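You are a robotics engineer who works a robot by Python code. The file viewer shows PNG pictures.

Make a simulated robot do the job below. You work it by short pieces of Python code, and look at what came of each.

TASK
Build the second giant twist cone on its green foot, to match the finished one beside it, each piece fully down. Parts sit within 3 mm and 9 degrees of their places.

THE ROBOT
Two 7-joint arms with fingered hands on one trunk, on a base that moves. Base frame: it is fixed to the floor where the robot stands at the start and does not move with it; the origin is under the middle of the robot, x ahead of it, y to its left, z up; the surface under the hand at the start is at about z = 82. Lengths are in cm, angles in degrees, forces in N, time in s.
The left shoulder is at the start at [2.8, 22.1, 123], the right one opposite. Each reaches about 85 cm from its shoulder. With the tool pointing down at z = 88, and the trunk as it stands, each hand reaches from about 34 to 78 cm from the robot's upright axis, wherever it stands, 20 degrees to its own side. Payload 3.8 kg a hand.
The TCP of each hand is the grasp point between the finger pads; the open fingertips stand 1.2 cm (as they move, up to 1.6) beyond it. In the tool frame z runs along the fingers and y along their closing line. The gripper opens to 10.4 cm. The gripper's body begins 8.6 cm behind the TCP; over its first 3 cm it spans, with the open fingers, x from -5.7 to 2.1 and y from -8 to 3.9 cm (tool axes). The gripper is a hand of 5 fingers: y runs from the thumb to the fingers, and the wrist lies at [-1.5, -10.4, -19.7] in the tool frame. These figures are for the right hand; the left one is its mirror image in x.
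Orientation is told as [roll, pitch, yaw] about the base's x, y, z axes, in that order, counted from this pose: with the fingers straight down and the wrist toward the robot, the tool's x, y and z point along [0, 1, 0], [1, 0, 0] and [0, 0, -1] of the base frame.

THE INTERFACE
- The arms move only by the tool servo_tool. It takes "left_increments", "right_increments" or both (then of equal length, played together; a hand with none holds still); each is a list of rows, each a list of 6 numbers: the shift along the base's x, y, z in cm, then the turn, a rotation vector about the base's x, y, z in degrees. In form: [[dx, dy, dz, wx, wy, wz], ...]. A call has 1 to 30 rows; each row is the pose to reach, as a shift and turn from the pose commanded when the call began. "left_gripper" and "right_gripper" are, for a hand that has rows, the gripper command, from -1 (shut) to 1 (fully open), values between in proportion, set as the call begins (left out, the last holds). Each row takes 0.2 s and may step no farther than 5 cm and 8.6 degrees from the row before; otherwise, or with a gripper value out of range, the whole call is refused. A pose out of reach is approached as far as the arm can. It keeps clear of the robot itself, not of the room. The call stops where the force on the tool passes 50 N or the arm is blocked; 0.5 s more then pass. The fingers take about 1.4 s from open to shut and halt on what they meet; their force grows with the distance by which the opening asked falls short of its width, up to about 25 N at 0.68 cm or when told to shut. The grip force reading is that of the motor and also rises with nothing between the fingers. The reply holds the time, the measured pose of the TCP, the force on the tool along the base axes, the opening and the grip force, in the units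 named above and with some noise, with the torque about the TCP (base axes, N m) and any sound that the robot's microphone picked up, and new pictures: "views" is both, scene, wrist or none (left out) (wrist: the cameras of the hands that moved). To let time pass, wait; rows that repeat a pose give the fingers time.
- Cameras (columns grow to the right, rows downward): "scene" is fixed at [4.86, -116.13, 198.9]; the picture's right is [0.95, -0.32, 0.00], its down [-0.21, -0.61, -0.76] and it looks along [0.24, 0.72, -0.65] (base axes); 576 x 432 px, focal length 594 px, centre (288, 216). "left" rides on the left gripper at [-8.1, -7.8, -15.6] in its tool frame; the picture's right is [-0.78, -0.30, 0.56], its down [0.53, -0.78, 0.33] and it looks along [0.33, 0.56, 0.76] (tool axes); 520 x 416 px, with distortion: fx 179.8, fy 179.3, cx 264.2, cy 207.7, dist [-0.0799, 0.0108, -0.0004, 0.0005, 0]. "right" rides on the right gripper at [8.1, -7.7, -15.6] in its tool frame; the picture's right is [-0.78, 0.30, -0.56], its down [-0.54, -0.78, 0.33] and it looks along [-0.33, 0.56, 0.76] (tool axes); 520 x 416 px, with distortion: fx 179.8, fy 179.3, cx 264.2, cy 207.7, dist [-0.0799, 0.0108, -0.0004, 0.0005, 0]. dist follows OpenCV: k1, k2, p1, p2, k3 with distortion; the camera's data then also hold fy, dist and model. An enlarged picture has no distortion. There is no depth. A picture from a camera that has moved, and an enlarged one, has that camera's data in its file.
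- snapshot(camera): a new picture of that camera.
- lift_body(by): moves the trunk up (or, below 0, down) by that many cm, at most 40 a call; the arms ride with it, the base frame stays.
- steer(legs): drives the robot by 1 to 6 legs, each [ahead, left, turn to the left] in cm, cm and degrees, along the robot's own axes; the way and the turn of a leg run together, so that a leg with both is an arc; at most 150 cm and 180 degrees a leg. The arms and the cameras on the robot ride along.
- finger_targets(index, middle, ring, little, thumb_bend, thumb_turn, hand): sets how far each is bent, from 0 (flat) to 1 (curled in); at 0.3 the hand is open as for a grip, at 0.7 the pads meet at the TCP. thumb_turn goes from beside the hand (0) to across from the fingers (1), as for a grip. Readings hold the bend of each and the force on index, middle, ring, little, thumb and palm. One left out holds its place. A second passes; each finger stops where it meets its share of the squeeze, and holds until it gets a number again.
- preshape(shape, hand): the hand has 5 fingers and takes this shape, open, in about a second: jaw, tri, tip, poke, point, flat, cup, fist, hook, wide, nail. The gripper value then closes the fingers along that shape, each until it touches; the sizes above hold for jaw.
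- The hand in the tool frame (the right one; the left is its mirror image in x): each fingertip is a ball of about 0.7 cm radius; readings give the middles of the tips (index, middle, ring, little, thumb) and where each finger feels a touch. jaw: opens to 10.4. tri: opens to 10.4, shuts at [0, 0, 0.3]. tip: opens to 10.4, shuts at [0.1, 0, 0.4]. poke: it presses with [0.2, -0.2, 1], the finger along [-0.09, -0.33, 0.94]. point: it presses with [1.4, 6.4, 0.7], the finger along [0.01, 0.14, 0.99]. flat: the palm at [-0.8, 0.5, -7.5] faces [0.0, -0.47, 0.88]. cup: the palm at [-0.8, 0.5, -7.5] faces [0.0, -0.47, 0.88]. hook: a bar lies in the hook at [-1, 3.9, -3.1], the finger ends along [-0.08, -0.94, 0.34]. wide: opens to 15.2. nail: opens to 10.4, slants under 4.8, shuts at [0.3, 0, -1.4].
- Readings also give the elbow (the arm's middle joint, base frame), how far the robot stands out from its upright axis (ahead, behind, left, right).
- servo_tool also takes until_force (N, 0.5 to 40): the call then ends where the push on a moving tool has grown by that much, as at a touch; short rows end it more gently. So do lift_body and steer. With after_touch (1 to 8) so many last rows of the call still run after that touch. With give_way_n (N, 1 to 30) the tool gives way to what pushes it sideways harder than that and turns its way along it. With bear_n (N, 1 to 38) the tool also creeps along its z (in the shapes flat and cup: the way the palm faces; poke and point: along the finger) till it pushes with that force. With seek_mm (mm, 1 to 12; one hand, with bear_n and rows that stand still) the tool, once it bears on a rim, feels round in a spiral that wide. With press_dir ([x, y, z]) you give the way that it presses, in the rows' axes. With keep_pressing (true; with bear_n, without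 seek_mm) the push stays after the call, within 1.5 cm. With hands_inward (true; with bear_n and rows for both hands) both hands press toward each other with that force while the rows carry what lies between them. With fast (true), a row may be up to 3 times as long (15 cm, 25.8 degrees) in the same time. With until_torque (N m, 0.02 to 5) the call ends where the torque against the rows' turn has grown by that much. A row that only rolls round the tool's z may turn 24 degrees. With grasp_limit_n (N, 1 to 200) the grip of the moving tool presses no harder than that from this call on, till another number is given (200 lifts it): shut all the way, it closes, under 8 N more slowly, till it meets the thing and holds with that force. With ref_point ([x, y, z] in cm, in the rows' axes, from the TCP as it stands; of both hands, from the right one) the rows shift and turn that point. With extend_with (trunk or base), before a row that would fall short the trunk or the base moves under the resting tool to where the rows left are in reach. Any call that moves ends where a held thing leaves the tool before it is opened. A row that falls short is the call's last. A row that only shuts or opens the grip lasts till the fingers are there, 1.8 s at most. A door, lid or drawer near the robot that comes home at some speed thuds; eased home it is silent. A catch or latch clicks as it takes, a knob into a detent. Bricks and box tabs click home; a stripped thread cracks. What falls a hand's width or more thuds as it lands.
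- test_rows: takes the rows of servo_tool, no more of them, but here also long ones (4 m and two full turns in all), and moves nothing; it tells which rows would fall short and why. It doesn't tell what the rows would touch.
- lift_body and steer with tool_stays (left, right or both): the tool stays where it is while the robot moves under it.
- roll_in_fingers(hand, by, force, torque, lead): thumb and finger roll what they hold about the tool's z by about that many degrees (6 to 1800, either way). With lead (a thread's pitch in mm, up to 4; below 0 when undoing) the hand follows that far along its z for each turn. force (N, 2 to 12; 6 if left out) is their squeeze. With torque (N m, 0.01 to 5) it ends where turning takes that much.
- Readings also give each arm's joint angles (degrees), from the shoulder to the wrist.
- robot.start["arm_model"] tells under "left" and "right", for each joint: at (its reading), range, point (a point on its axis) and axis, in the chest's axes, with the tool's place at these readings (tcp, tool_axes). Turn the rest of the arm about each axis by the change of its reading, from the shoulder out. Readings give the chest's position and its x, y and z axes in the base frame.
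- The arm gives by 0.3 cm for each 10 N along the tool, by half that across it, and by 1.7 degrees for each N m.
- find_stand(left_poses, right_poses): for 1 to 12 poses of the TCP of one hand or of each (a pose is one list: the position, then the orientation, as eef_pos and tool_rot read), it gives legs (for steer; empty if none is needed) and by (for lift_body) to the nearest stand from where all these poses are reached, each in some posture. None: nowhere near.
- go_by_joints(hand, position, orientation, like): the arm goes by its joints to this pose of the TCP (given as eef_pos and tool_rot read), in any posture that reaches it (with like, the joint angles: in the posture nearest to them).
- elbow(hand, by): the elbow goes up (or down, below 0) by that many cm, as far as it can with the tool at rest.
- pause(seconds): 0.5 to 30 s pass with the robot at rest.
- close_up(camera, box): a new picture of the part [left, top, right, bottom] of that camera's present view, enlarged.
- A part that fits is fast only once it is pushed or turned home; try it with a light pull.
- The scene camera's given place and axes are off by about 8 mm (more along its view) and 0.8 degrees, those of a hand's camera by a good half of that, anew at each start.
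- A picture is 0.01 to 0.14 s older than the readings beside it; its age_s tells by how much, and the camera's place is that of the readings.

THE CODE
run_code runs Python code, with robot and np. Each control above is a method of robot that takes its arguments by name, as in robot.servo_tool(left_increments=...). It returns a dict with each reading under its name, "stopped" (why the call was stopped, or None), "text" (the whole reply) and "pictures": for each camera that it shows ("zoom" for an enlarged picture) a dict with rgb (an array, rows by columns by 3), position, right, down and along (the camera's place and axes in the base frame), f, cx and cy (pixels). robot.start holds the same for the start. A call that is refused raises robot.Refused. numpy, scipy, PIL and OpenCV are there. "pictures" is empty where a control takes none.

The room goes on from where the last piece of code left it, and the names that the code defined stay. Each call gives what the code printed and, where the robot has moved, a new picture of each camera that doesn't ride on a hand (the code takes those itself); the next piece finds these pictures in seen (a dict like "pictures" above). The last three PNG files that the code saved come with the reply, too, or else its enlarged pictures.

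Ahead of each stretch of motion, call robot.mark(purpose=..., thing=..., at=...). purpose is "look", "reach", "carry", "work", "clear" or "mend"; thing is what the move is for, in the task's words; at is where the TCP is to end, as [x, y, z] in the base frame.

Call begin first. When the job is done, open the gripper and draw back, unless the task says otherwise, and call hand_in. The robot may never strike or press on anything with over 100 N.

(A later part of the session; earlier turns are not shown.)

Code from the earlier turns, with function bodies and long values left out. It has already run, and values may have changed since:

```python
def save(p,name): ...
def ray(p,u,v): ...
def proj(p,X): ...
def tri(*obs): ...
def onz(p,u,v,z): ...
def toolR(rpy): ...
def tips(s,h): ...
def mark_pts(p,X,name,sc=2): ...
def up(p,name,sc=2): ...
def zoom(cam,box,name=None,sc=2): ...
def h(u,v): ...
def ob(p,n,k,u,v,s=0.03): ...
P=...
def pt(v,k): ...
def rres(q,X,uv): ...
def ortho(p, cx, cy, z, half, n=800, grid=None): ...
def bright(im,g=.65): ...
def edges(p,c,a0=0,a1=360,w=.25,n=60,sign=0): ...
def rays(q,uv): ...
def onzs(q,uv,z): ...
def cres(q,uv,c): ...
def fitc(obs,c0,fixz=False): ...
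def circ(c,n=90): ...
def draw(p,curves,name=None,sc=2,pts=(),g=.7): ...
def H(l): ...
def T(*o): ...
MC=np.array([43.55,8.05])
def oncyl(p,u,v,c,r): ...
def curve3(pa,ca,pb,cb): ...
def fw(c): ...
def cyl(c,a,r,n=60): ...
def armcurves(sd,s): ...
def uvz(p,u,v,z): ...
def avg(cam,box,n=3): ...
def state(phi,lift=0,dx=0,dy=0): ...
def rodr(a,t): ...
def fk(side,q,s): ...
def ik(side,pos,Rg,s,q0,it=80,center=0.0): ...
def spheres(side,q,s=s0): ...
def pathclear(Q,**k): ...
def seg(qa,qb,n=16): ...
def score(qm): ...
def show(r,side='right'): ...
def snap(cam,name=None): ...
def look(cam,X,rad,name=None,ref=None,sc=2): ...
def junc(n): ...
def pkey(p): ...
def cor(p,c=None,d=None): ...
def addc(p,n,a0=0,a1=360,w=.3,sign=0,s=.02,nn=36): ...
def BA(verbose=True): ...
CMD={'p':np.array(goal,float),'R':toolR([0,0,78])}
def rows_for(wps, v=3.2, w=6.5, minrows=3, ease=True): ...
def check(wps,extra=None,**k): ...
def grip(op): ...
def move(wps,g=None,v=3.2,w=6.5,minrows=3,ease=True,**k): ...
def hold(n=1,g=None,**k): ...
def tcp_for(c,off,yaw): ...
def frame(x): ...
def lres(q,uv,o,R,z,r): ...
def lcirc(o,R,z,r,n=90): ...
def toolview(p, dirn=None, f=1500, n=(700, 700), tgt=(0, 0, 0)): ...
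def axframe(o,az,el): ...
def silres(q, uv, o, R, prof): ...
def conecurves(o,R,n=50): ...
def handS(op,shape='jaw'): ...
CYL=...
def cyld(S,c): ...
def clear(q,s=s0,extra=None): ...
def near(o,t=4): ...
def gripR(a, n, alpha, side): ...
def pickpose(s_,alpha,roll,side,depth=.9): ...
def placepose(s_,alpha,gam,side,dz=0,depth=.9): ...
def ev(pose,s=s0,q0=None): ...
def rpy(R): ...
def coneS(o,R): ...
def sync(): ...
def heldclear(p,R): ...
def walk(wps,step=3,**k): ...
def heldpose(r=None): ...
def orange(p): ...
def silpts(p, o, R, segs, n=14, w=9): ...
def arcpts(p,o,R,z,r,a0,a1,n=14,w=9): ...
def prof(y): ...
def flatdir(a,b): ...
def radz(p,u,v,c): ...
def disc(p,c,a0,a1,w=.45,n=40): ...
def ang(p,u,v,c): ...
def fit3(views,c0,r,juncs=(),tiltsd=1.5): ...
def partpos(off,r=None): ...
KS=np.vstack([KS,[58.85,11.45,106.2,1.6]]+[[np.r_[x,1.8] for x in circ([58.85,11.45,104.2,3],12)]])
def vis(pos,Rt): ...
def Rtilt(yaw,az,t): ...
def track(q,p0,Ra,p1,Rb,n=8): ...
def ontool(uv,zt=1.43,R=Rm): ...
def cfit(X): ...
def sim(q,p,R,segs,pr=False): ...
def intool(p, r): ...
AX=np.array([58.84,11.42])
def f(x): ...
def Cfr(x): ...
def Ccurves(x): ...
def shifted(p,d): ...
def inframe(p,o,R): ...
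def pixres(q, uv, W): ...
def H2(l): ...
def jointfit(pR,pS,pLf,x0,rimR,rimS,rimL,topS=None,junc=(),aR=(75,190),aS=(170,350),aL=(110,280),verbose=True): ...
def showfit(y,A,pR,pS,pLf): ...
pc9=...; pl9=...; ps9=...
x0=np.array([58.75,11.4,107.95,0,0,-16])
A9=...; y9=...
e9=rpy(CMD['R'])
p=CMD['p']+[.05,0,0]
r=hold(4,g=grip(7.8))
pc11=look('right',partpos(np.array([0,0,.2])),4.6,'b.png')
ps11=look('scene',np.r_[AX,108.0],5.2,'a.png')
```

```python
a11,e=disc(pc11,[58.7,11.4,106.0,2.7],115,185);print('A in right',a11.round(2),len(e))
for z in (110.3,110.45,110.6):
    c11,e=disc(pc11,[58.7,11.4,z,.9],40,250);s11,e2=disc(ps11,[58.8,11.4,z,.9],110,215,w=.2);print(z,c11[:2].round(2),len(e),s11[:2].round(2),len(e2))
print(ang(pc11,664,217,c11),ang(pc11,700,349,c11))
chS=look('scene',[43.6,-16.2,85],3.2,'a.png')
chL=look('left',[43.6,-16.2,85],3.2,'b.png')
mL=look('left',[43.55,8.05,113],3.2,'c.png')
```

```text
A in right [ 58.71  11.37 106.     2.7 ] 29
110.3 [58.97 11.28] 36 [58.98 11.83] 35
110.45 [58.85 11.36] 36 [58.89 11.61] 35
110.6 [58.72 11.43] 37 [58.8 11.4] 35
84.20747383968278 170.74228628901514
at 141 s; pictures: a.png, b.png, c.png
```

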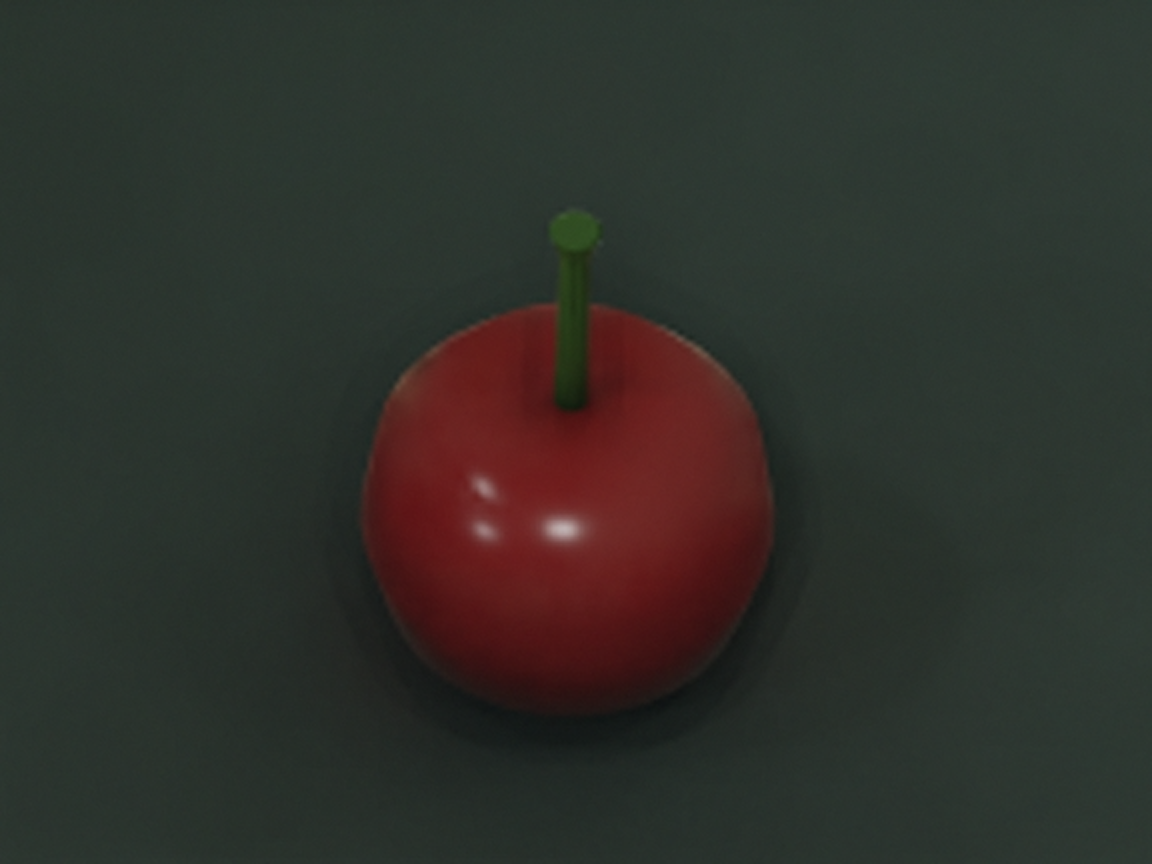

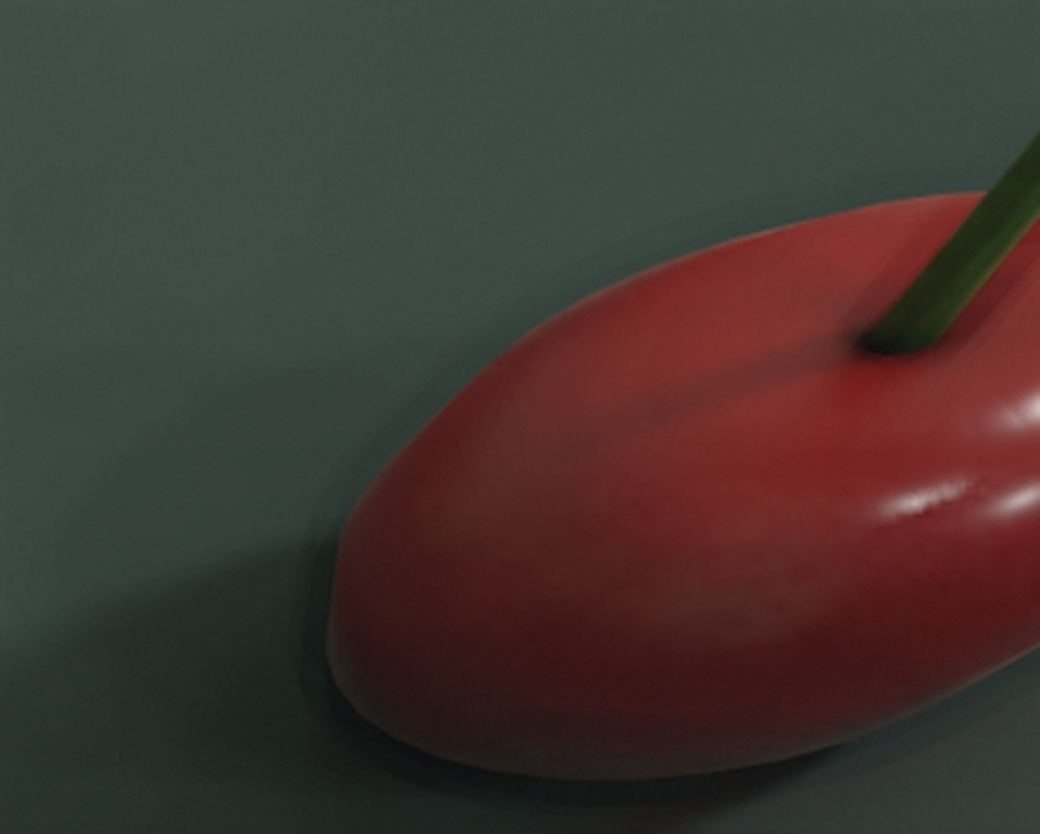

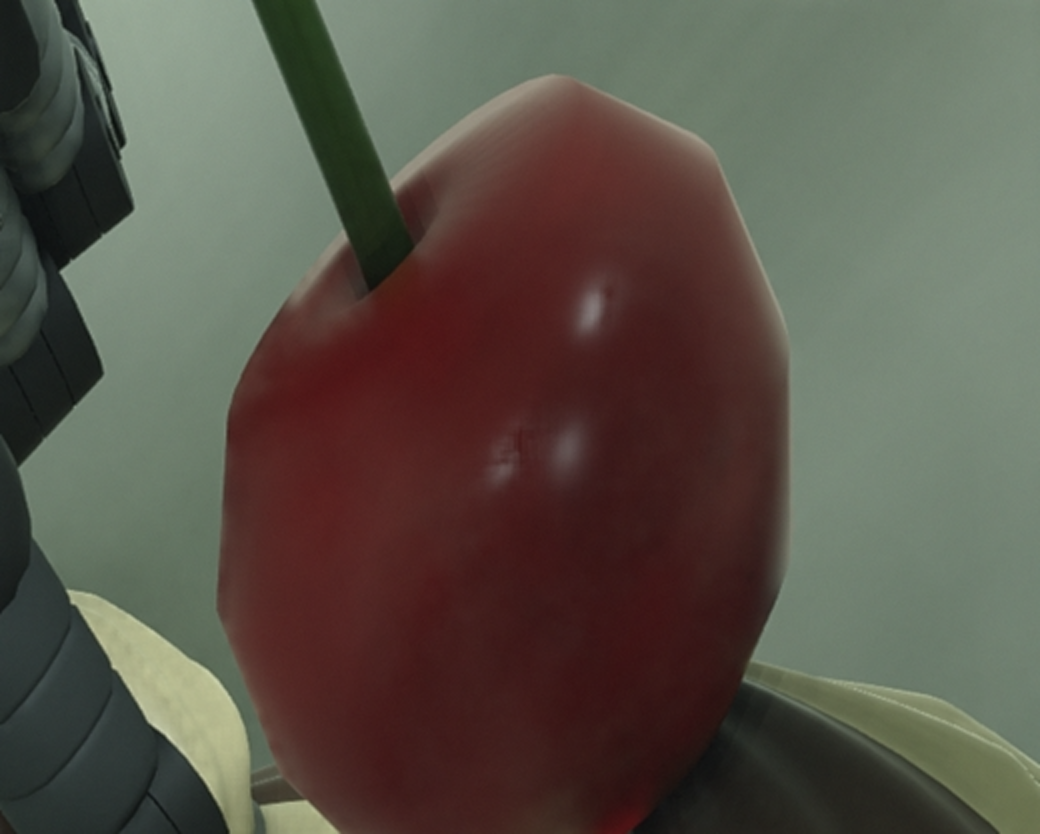

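```python
print(P['stem'],P['mch'])
def rz(p,uv,ax):
    q=cor(p);out=[]
    for d in rays(q,H2(uv)):
        o=q['position'];t=((np.array(ax)-o[:2])@d[:2])/(d[:2]@d[:2]);X=o+t*d;v=X[:2]-ax;out.append((np.cross(d[:2]/np.linalg.norm(d[:2]),v),X[2]))
    return np.array(out)
print(rz(mL,[(560,75),(712,145),(788,335),(785,575),(745,680),(640,830),(230,405),(218,605),(272,760),(340,830),(385,265),(285,0)],MC[:2]).round(2))
print('stem tip',onz(cor(chS),*h(574,231),87.45).round(2))
print(rz(chS,[(362,510),(773,515),(570,408)],np.array([43.6,-16.2])).round(2))
for z in (84.3,84.5): print(onz(cor(chS),*h(568,510),z).round(2))
mS=look('scene',[43.55,8.05,112.5],3.2,'a.png')
```

```text
[ 43.605467   -16.19577703  87.44726855] [ 43.58561973   8.03367041 112.1115288 ]
[[ -0.9  113.34]
 [ -1.46 112.7 ]
 [ -1.58 111.81]
 [ -1.25 110.77]
 [ -0.87 110.38]
 [  0.01 109.98]
 [  1.15 113.36]
 [  1.7  112.74]
 [  1.86 111.92]
 [  1.7  111.32]
 [  0.16 113.28]
 [  0.13 114.32]]
stem tip [ 43.48 -16.3   87.45]
[[ 1.77 83.93]
 [-1.64 84.03]
 [ 0.07 85.2 ]]
[ 43.44 -16.46  84.3 ]
[ 43.37 -16.63  84.5 ]
at 141 s; pictures: a.png
```

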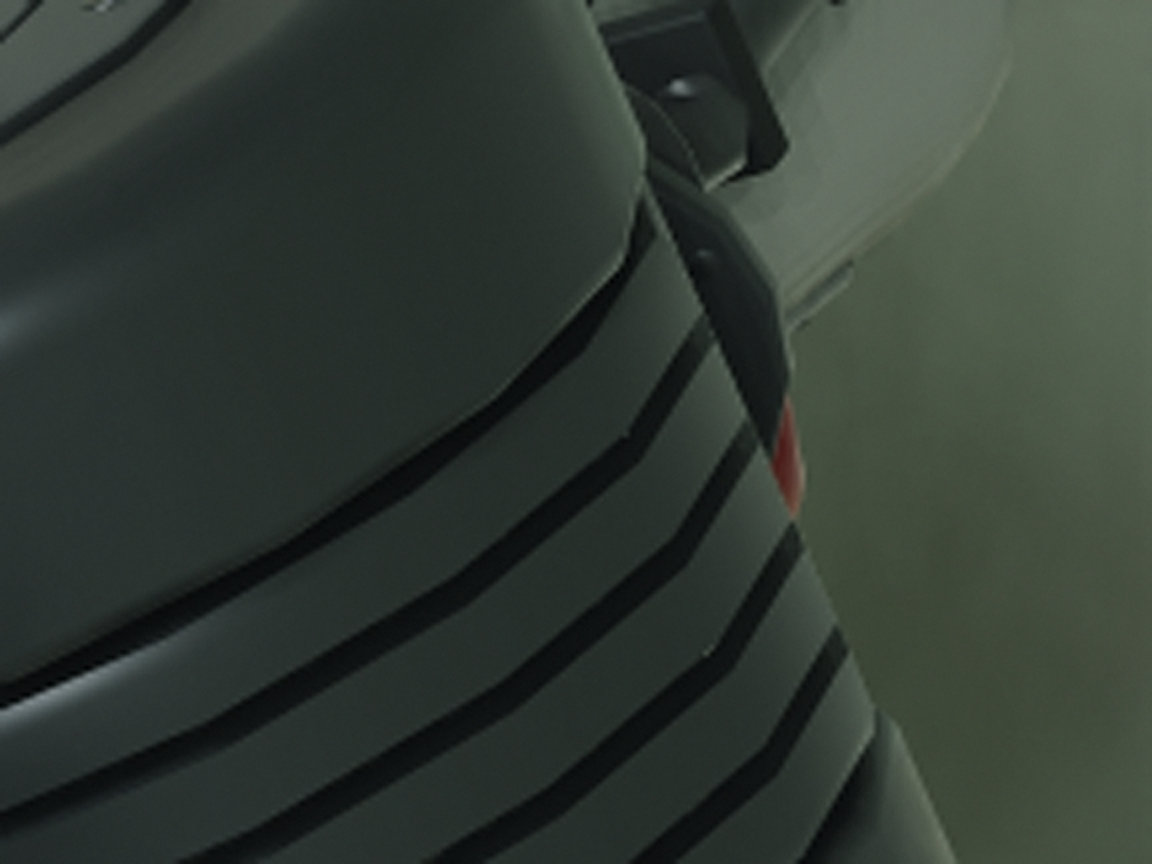

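```python
KS0=KS.copy()
KS=np.vstack([KS0,[58.76,11.38,107.4,3.1],[58.76,11.38,109.2,1.9],[58.76,11.38,111.2,.7]])
HS,HN=handS(7.8,'tri')
chP=np.array([43.55,-16.25,84.8]);yH=20
gH=tcp_for(chP,[0,0,0],yH);p=CMD['p'].copy()
wp=[(p+[-.05,-.2,3.2],[1.2,-7,9]),(p+[-.6,-5,5.2],[0,-2,11]),([55.5,-4,109.5],14),([46.5,-14,97],yH),(gH+[0,0,5.5],yH),(gH+[0,0,2.6],yH)]
t=check(wp,extra=KS,v=3.0)
```

```text
21 rows; every row is in reach 
  [  99.   60. -125.  123.   35.  -42.   70.] {'front': (7.6, 'pip'), 'leftwall': (4.5, 'cam'), 'table': (4.0, 'tip'), 'model': (5.7, 'drum'), 'poster': (17.8, 'palm'), 'larm': (10.0, 'cam'), 'extra': (0.5, 'tip'), 'cherry': (2.0, 'tip'), 'stand': (8.5, 'ring'), 'foot': (20.4, 'tip'), 'mfoot': (15.8, 'tip')}
at 141 s; pictures: scene
```

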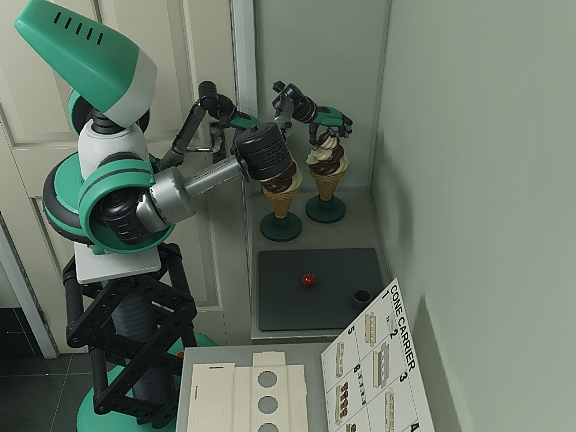

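```python
wp[-1]=(gH,yH)
t=check(wp,extra=KS,v=3.0)
if t.startswith('every'):
    robot.mark(purpose='reach',thing='cherry',at=[float(x) for x in gH])
    r=move(wp,v=3.0);r12_=r
    ph1=look('right',chP+[0,0,.6],3.2,'b.png')
    psC2=look('scene',np.r_[AX,109.5],3.2,'a.png')
    plC2=look('left',np.r_[AX,109.8],3.2,'c.png')
```

```text
22 rows; every row is in reach 
  [  94.   59. -125.  120.   30.  -41.   73.] {'front': (7.6, 'pip'), 'leftwall': (4.5, 'cam'), 'table': (1.4, 'tip'), 'model': (5.7, 'drum'), 'poster': (17.1, 'drum'), 'larm': (10.0, 'cam'), 'extra': (0.5, 'tip'), 'cherry': (1.1, 'ring'), 'stand': (7.2, 'ring'), 'foot': (20.3, 'pip'), 'mfoot': (15.2, 'pip')}
stopped: None t 145.7
   eef_pos [43.69, -16.32, 84.86]
   tool_rot [0.2, 0.4, 19.9]
   wrist_force [-0.3, 0.4, 0.4]
   wrist_torque [0.01, -0.01, 0.0]
   opening 7.87
   gripper_force 0.0
   finger forces [0.1, 0.1, 0.1, 0.0, 0.0, 0.0]
   fingertips [[0.92, 4.58, 0.41], [-0.89, 4.68, 0.41], [-2.53, -0.72, -5.57], [-3.63, -0.75, -6.24], [0.01, -4.68, 0.33]]
   joint angles [94.7, 58.4, -124.8, 119.4, 31.5, -40.6, 72.6]
   elbow [20.41, -45.8, 121.4]
   chest [-1.02, -0.01, 122.93] []
   cmd [ 43.55 -16.25  84.8 ]
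at 146 s; pictures: scene, b.png, a.png, c.png
```

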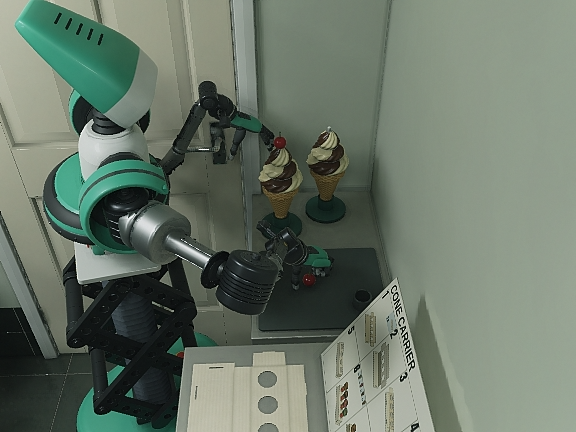

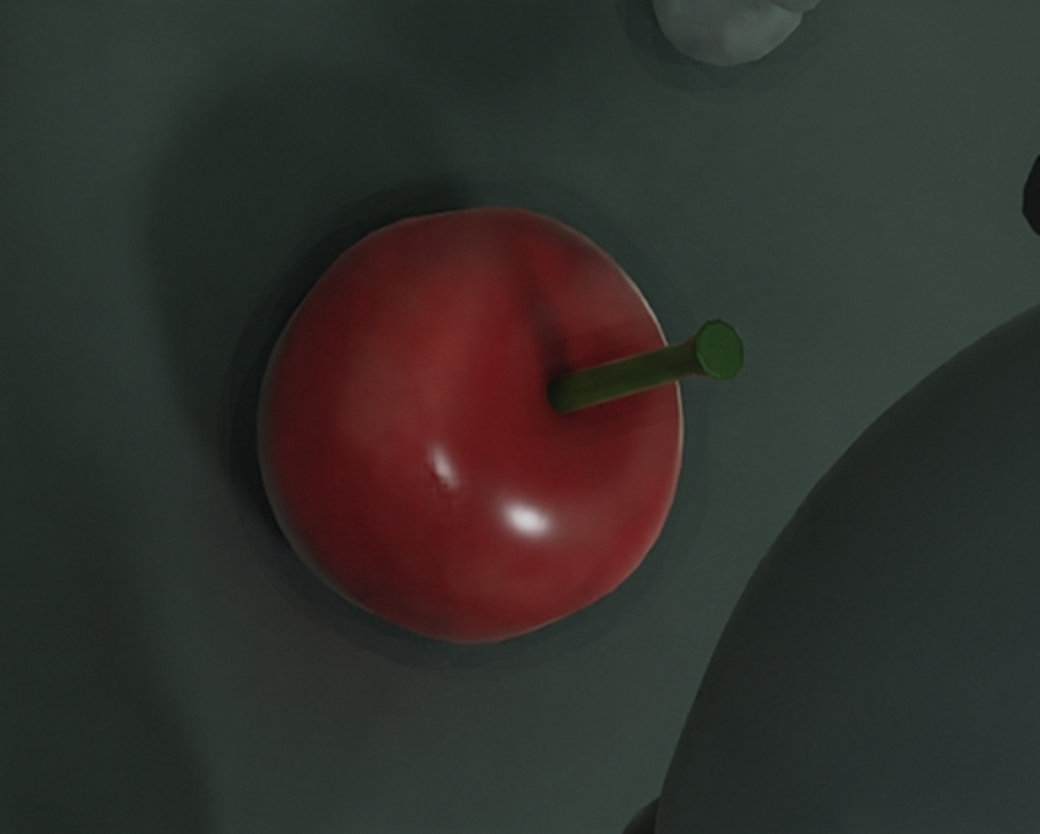

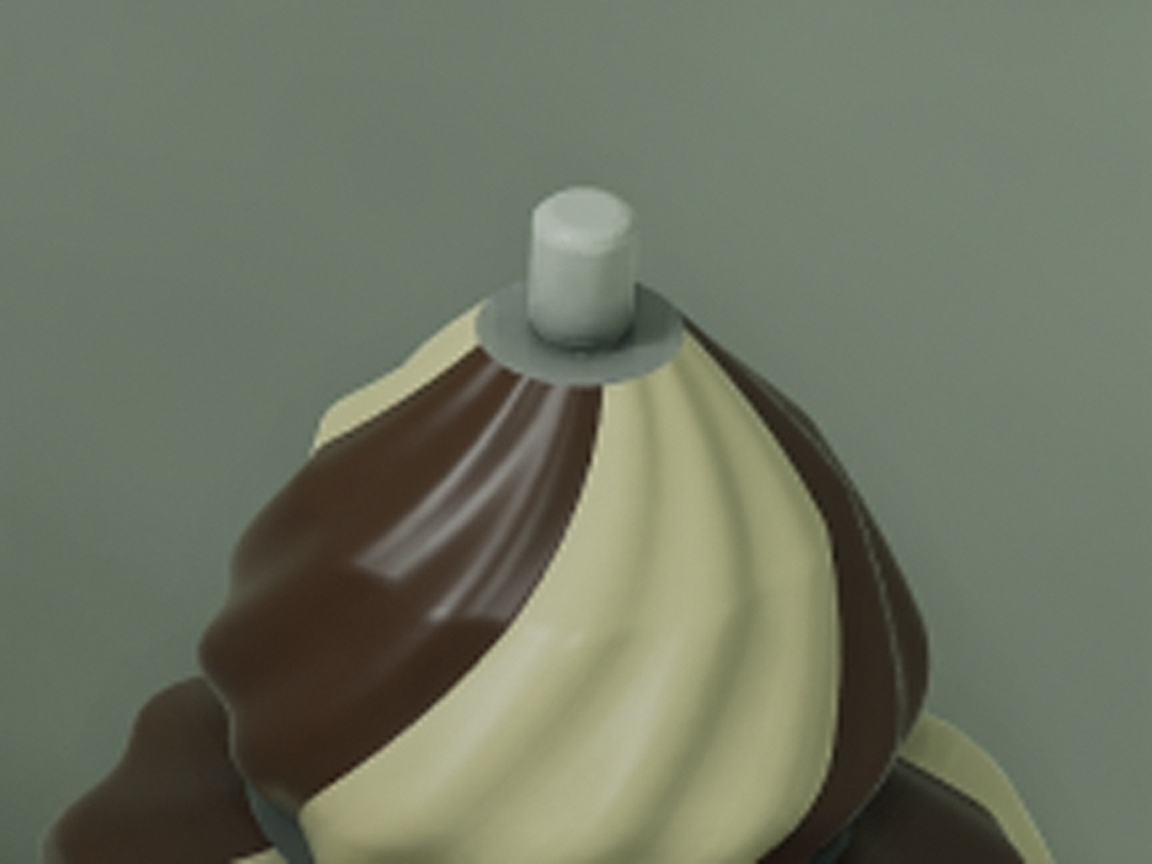

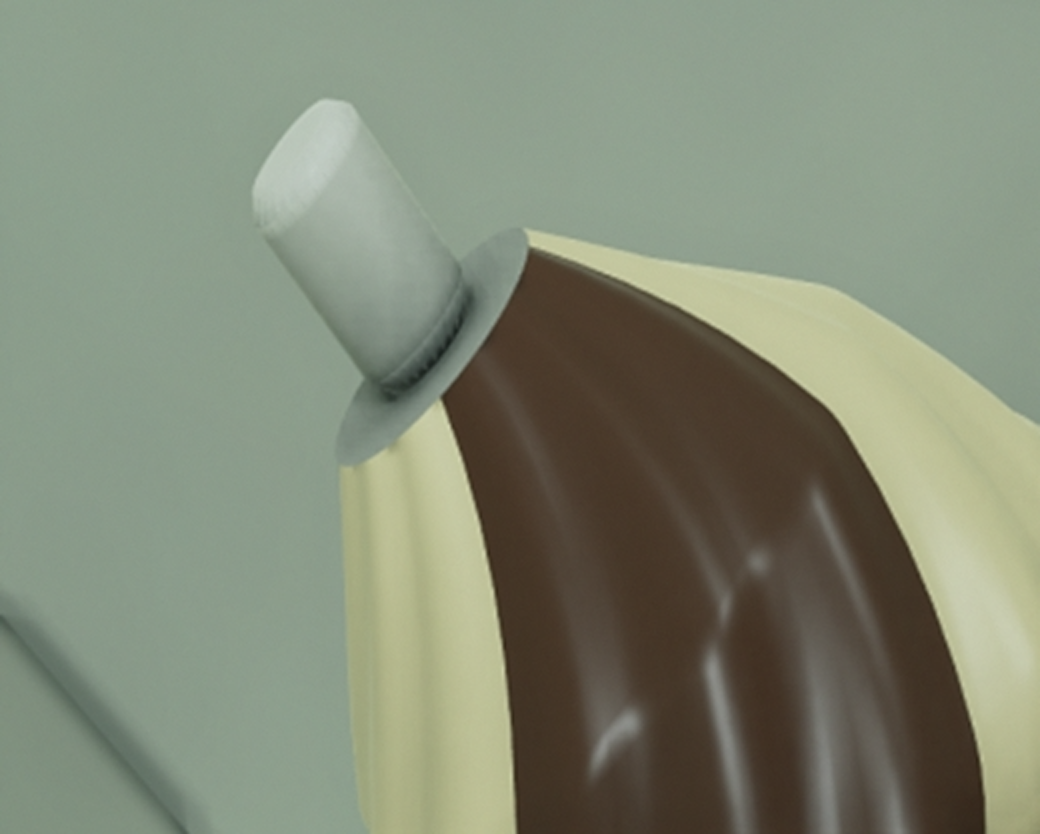

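```python
Rm=toolR(r['right_tool_rot']);pm=np.array(r['right_eef_pos'])
tipH=T((ph1,719,350),(chS,574,231));print('stem tip tri',tipH)
for z in (87.3,87.45,87.6):
    X=onz(cor(ph1),*h(719,350),z);print(z,X.round(2),((X-pm)@Rm).round(2))
for z in (84.1,84.3):
    X=onz(cor(ph1),*h(471,425),z);print('centre',z,X.round(2),((X-pm)@Rm).round(2))
cT,e=disc(psC2,[58.78,11.4,110.6,.9],150,350,w=.2);print('C top scene',cT.round(2),len(e))
dLc=np.array([-.2,-.1,.2])
cL,e=disc(shifted(plC2,dLc),[58.78,11.4,110.6,.9],100,260,w=.2);print('left',cL.round(2),len(e))
print('peg top',T((psC2,584,213),(shifted(plC2,dLc),301,156)))
```

```text
stem tip tri (array([ 43.48, -16.33,  87.5 ]), [0.02, 0.02])
87.3 [ 43.64 -16.41  87.3 ] [-0.06 -0.09 -2.44]
87.45 [ 43.54 -16.35  87.45] [ 0.04 -0.17 -2.59]
87.6 [ 43.43 -16.28  87.6 ] [ 0.13 -0.25 -2.74]
centre 84.1 [ 43.53 -16.38  84.1 ] [ 0.   -0.17  0.76]
centre 84.3 [ 43.42 -16.31  84.3 ] [ 0.1  -0.25  0.56]
C top scene [ 58.8   11.39 110.6    0.9 ] 33
left [ 59.07  11.39 110.6    0.9 ] 18
peg top (array([ 58.79,  11.38, 111.8 ]), [0.02, 0.02])
at 146 s; pictures: none, as the robot has not moved
```

```python
r=hold(6,g=-1,grasp_limit_n=6);r13_=r
ph2=look('right',chP+[0,0,.6],3.2,'b.png')
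chS2=look('scene',[43.6,-16.2,85],3.2,'a.png')
```

```text
stopped: None t 149.0
   eef_pos [43.69, -16.33, 84.84]
   tool_rot [0.2, 0.4, 19.9]
   wrist_force [-1.1, -0.7, -0.6]
   wrist_torque [-0.02, 0.0, 0.01]
   opening 2.63
   gripper_force 4.7
   finger forces [2.1, 1.5, 0.0, 0.1, 3.8, 0.0]
   fingertips [[0.85, 1.96, 0.46], [-1.05, 1.78, 0.3], [-2.56, -0.58, -6.33], [-3.64, -0.67, -6.81], [-0.02, -2.4, 0.29]]
   joint angles [94.6, 58.4, -124.7, 119.4, 31.5, -40.7, 72.6]
   elbow [20.22, -46.0, 121.6]
   chest [-1.04, -0.02, 122.93] ['right_touch: [[0.7, 1.45, 0.55], [-0.55, 1.22, 0.43], -, -, [0.12, -1.79, 0.42]]']
at 149 s; pictures: scene, b.png, a.png
```

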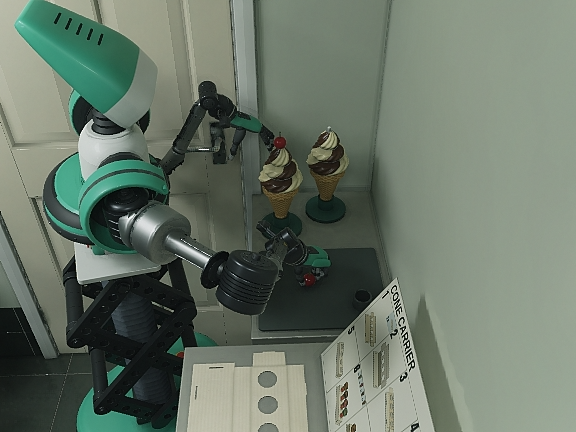

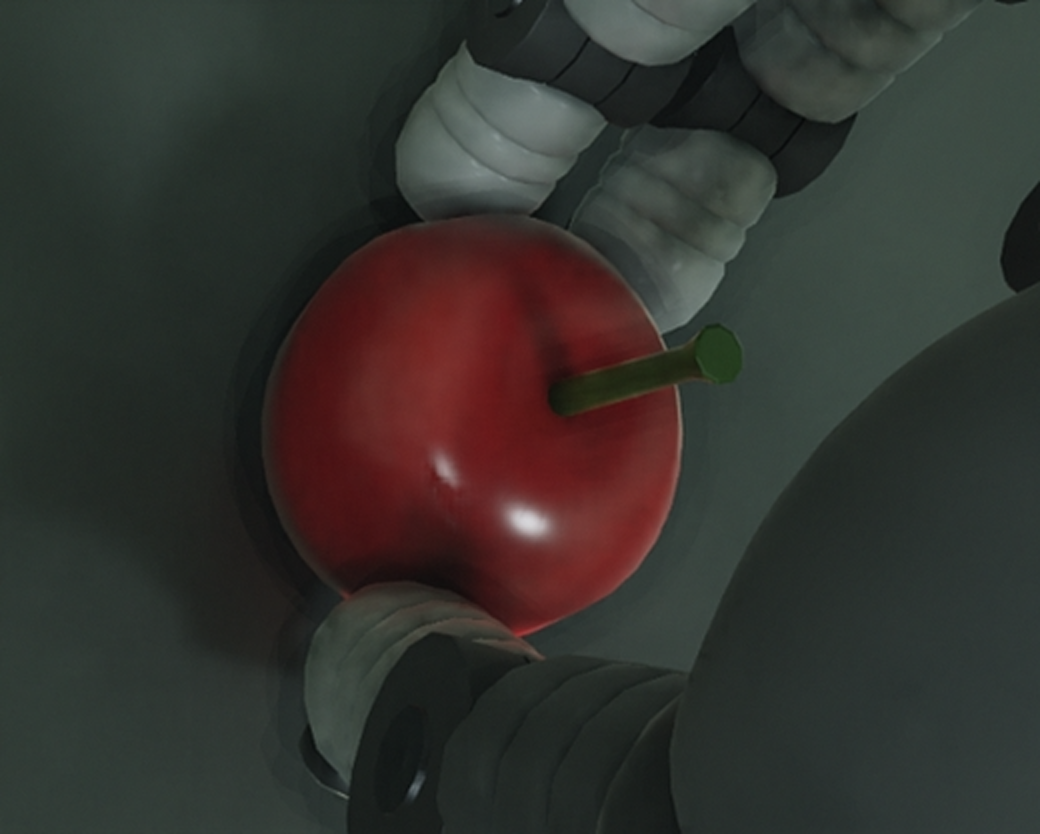

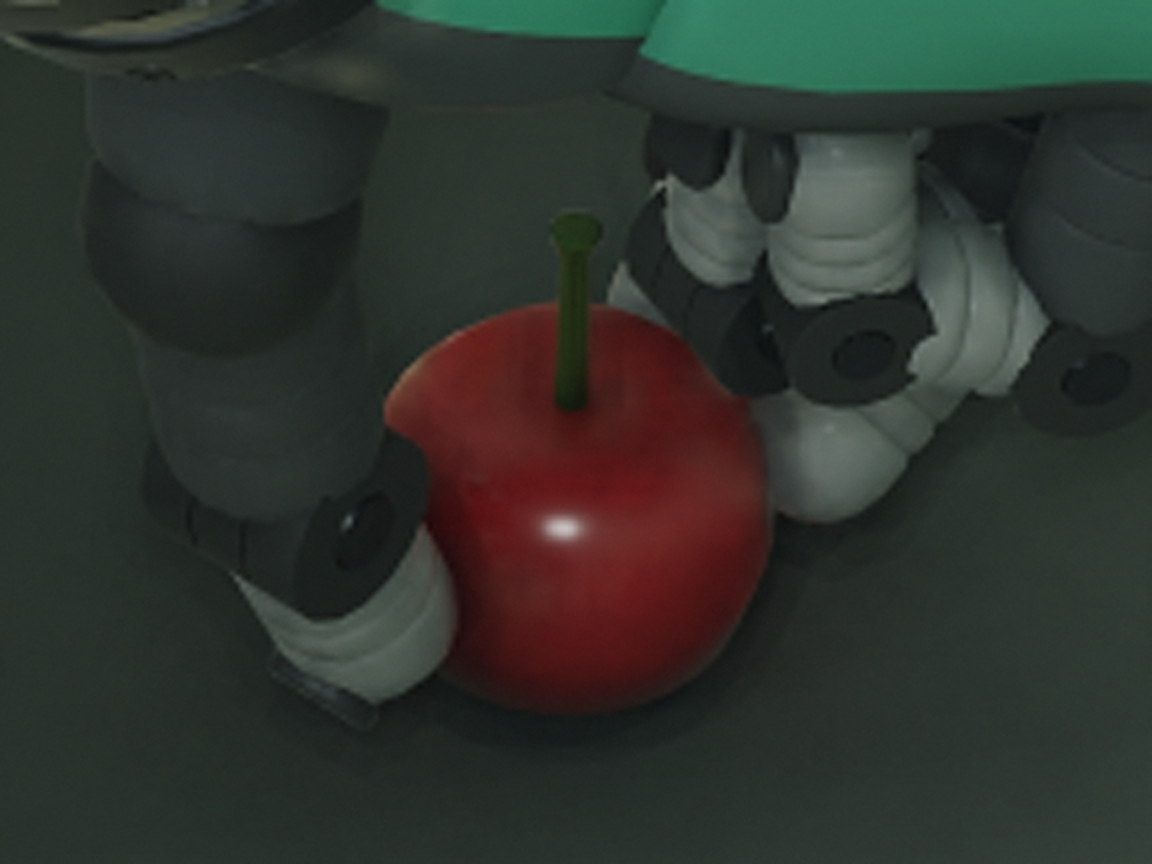

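```python
CYL.pop('cherry',None)
HS,HN=handS(3.0,'tri');HS=np.vstack([HS,[0,-.2,.55,1.6]]);HN=HN+['cherry']
offH=np.array([.07,-.22,0]);PG=np.array([58.79,11.38])
hH=tcp_for(np.r_[PG+[-.12,-.03],114.2],offH,yH);p=CMD['p'].copy()
wp=[(p+[0,0,3.5],yH),([49,-12,101],yH-3),([56.5,-1,114.5],yH-3),(hH+[-.1,-1.0,1.7],yH),(hH+[0,0,.9],yH),(hH,yH)]
t=check(wp,extra=KS,v=2.8)
if t.startswith('every'):
    robot.mark(purpose='carry',thing='cherry',at=[float(x) for x in hH-[0,0,1.6]])
    r=move(wp,v=2.8);r14_=r
    ph3=look('right',partpos(np.array([0,-.2,.6])),3.6,'b.png')
    ps14=look('scene',np.r_[PG,113.3],3.4,'a.png')
    pl14=look('left',np.r_[PG,112.6],3.2,'c.png')
```

```text
23 rows; every row is in reach 
  [ 115.    2. -102.   64.   88.  -62.   46.] {'front': (8.2, 'mcp'), 'leftwall': (4.9, 'pip'), 'table': (1.9, 'cherry'), 'model': (10.5, 'tip'), 'poster': (17.5, 'palm'), 'larm': (14.3, 'cam'), 'extra': (0.2, 'cherry'), 'stand': (7.8, 'ring'), 'foot': (21.5, 'pip'), 'mfoot': (15.9, 'pip')}
stopped: None t 154.1
   eef_pos [58.98, 11.53, 114.06]
   tool_rot [0.2, 0.1, 19.6]
   wrist_force [0.4, 0.2, 0.1]
   wrist_torque [0.0, 0.01, 0.01]
   opening 2.57
   gripper_force 4.3
   finger forces [2.6, 1.7, 0.0, 0.1, 4.0, 0.0]
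   fingertips [[0.85, 1.96, 0.46], [-1.05, 1.78, 0.3], [-2.56, -0.58, -6.33], [-3.79, -0.62, -6.86], [-0.02, -2.4, 0.29]]
   joint angles [114.0, 2.0, -101.2, 63.1, 87.4, -62.5, 45.8]
   elbow [30.58, -20.37, 132.59]
   chest [-1.08, -0.03, 123.21] ['right_touch: [[0.61, 1.4, 0.51], [-0.56, 1.37, 0.41], -, -, [0.12, -1.8, 0.38]]']
   cmd [ 58.9   11.36 114.2 ]
at 154 s; pictures: scene, b.png, a.png, c.png
```

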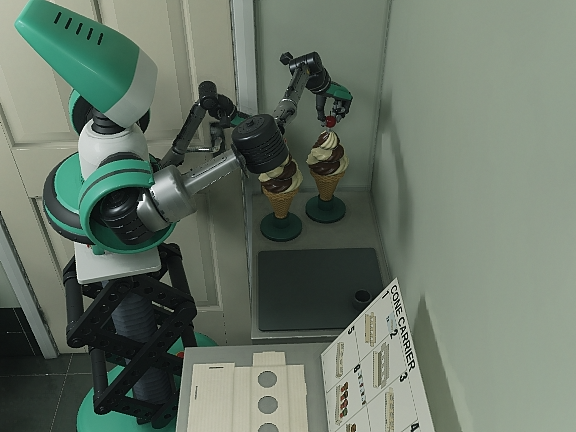

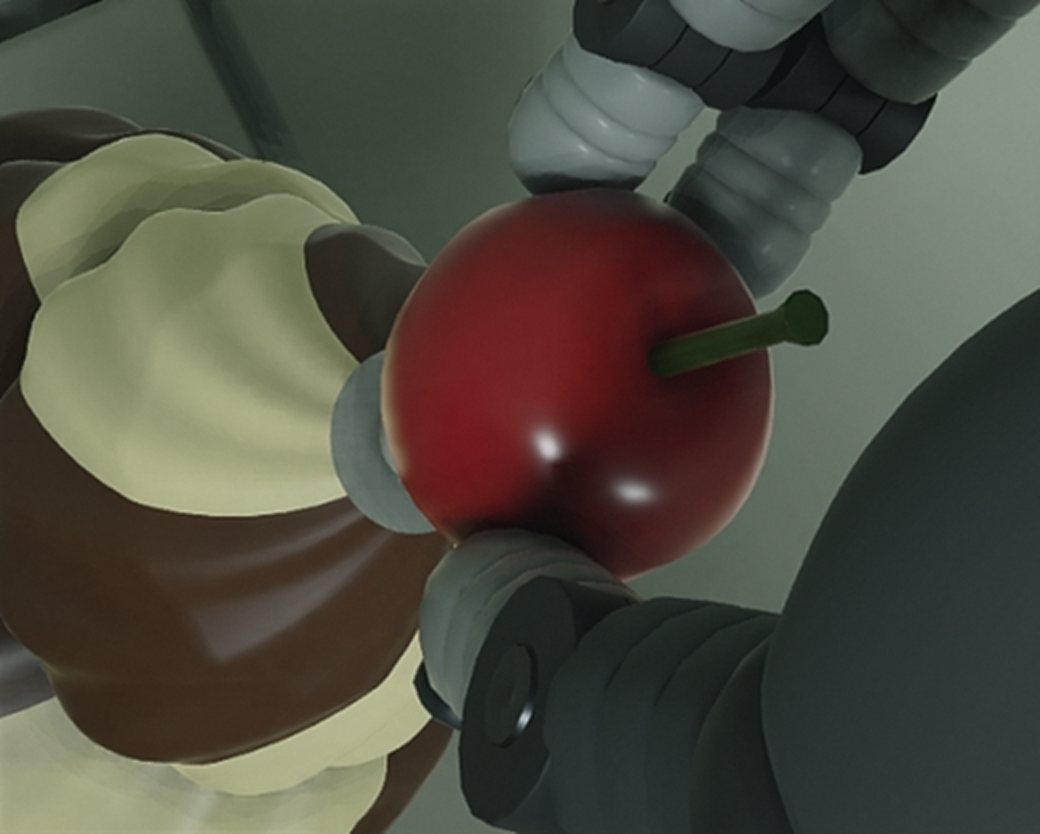

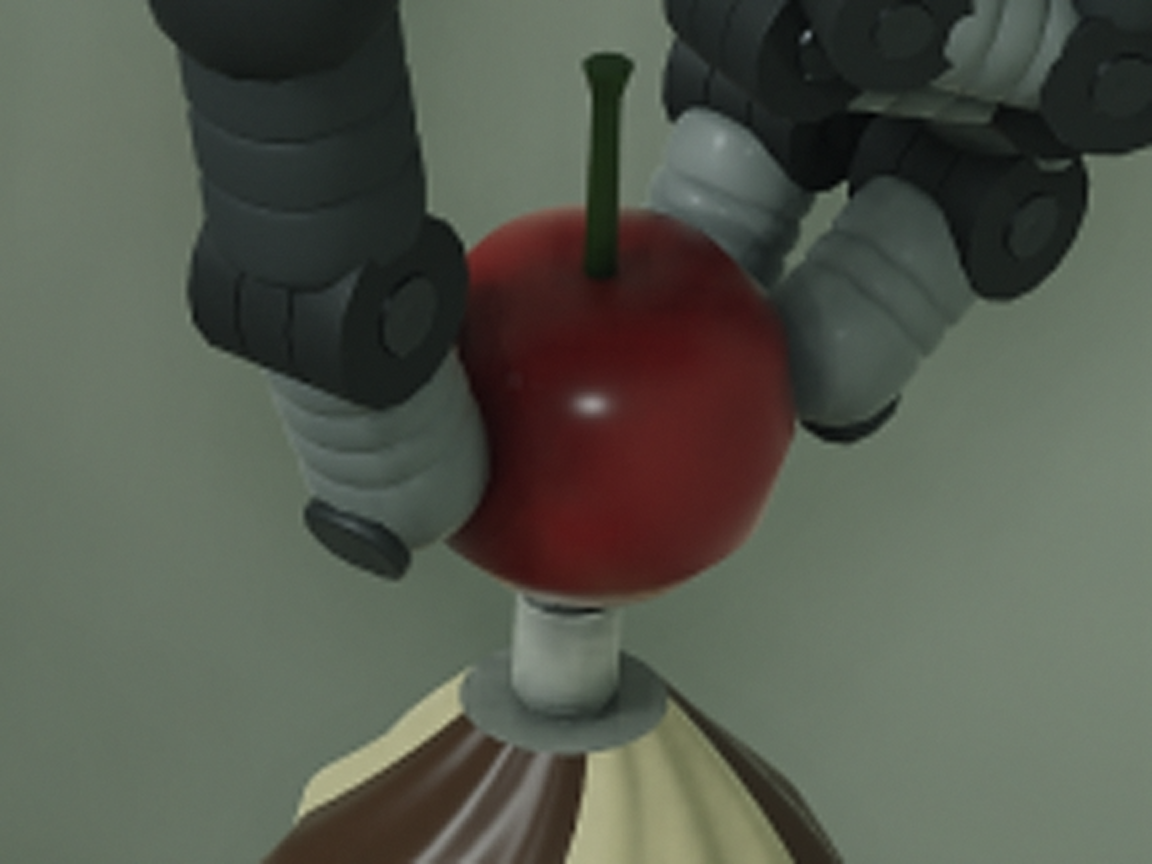

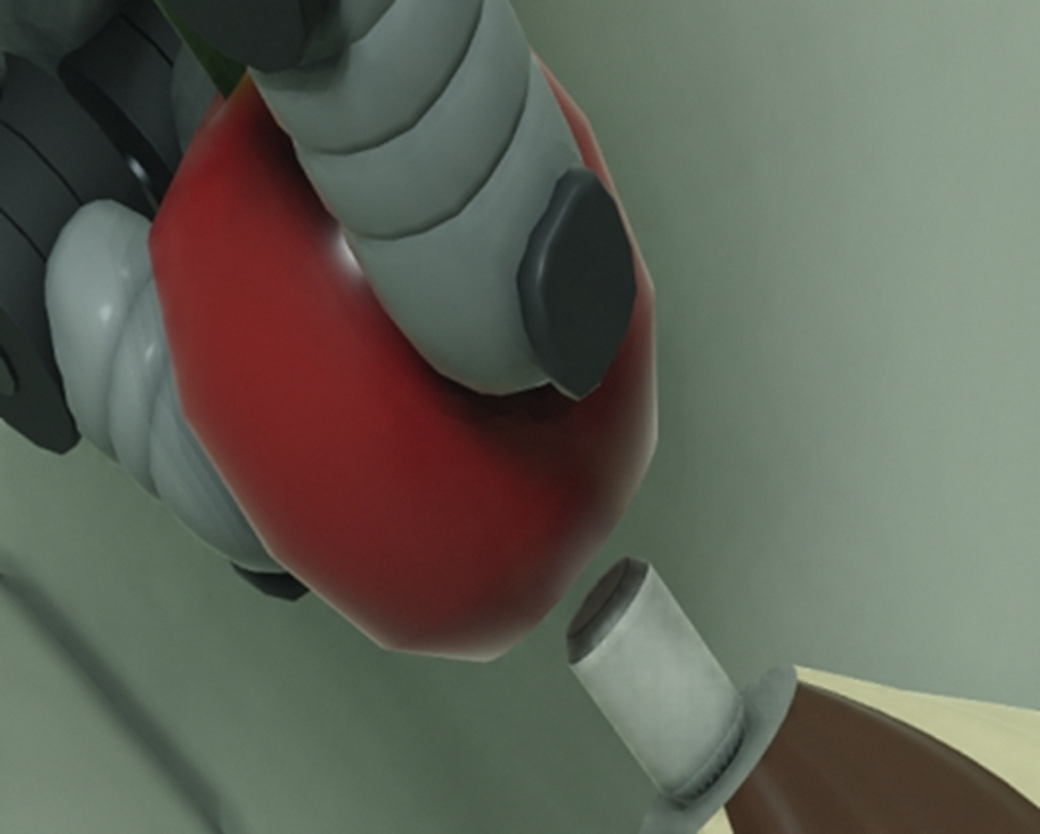

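```python
pLs=shifted(pl14,dLc)
print('left: peg top, corners, cherry rings');print(rz(pLs,[(606,602),(570,662),(650,565),(490,660),(655,447),(385,648),(655,290),(150,238),(588,122)],PG).round(2))
print('scene: disc, peg, stem base, tip, right edge');print(rz(ps14,[(564,699),(512,650),(621,650),(600,275),(608,70),(797,405)],PG).round(2))
cR,e=disc(ph3,[58.79,11.38,110.6,.9],75,190,w=.3);print('right: disc',cR.round(2),len(e))
dRr=np.r_[PG-cR[:2],0]
for z in (116.6,116.7,116.8): print(z,onz(cor(shifted(ph3,dRr)),*h(806,317),z).round(2),onz(cor(shifted(ph3,dRr)),*h(577,390),z-3.25).round(2))
print('tip tri',T((shifted(ph3,dRr),806,317),(ps14,608,70)))
```

```text
left: peg top, corners, cherry rings
[[ -0.01 111.82]
 [  0.45 111.77]
 [ -0.42 111.76]
 [  0.92 112.16]
 [ -0.92 112.16]
 [  1.47 112.69]
 [ -1.5  112.7 ]
 [  1.06 114.93]
 [ -1.71 113.51]]
scene: disc, peg, stem base, tip, right edge
[[ -0.01 110.59]
 [  0.45 111.06]
 [ -0.48 111.1 ]
 [ -0.14 114.81]
 [ -0.12 116.8 ]
 [ -1.86 113.63]]
right: disc [ 58.72  11.38 110.6    0.9 ] 40
116.6 [ 59.04  11.27 116.6 ] [ 58.95  11.28 113.35]
116.7 [ 58.97  11.32 116.7 ] [ 58.9   11.31 113.45]
116.8 [ 58.9   11.36 116.8 ] [ 58.84  11.35 113.55]
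tip tri (array([ 58.91,  11.35, 116.79]), [0.0, 0.0])
at 154 s; pictures: none, as the robot has not moved
```

```python
p=CMD['p']+[-.14,0,0]
robot.mark(purpose='carry',thing='cherry',at=[float(p[0]),float(p[1]),float(p[2]-1.6)])
r=move([(p+[0,0,-.12],yH),(p+[0,0,-1.7],yH)],v=.22,ease=False,until_force=2.0);r15_=r
ph4=look('right',partpos(np.array([0,-.2,.6])),3.6,'b.png')
ps15=look('scene',np.r_[PG,112.5],3.4,'a.png')
pl15=look('left',np.r_[PG,111.6],3.2,'c.png')
```

```text
stopped: stopped in row 11 (right hand): the force on the tool changed by as much as was asked; the commanded pose now lies on the row's line, as far along as the tool got t 157.1
   eef_pos [58.75, 11.42, 112.67]
   tool_rot [0.2, 0.1, 19.6]
   wrist_force [0.5, -0.6, 1.6]
   wrist_torque [0.03, -0.01, -0.01]
   opening 2.54
   gripper_force 4.7
   finger forces [2.8, 2.0, 0.0, 0.0, 4.3, 0.1]
   fingertips [[0.85, 1.96, 0.46], [-0.74, 1.87, 0.4], [-2.46, -0.49, -6.42], [-3.79, -0.62, -6.86], [-0.02, -2.4, 0.29]]
   joint angles [112.9, 2.7, -101.9, 65.2, 85.7, -61.5, 47.6]
   elbow [30.74, -20.42, 131.97]
   chest [-1.11, -0.02, 123.21] ['right_touch: [[0.54, 1.39, 0.47], [-0.52, 1.48, 0.51], -, -, [0.05, -1.78, 0.38]]', 'heard: snap']
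   cmd [ 58.75  11.42 112.67]
at 157 s; pictures: scene, b.png, a.png, c.png
```

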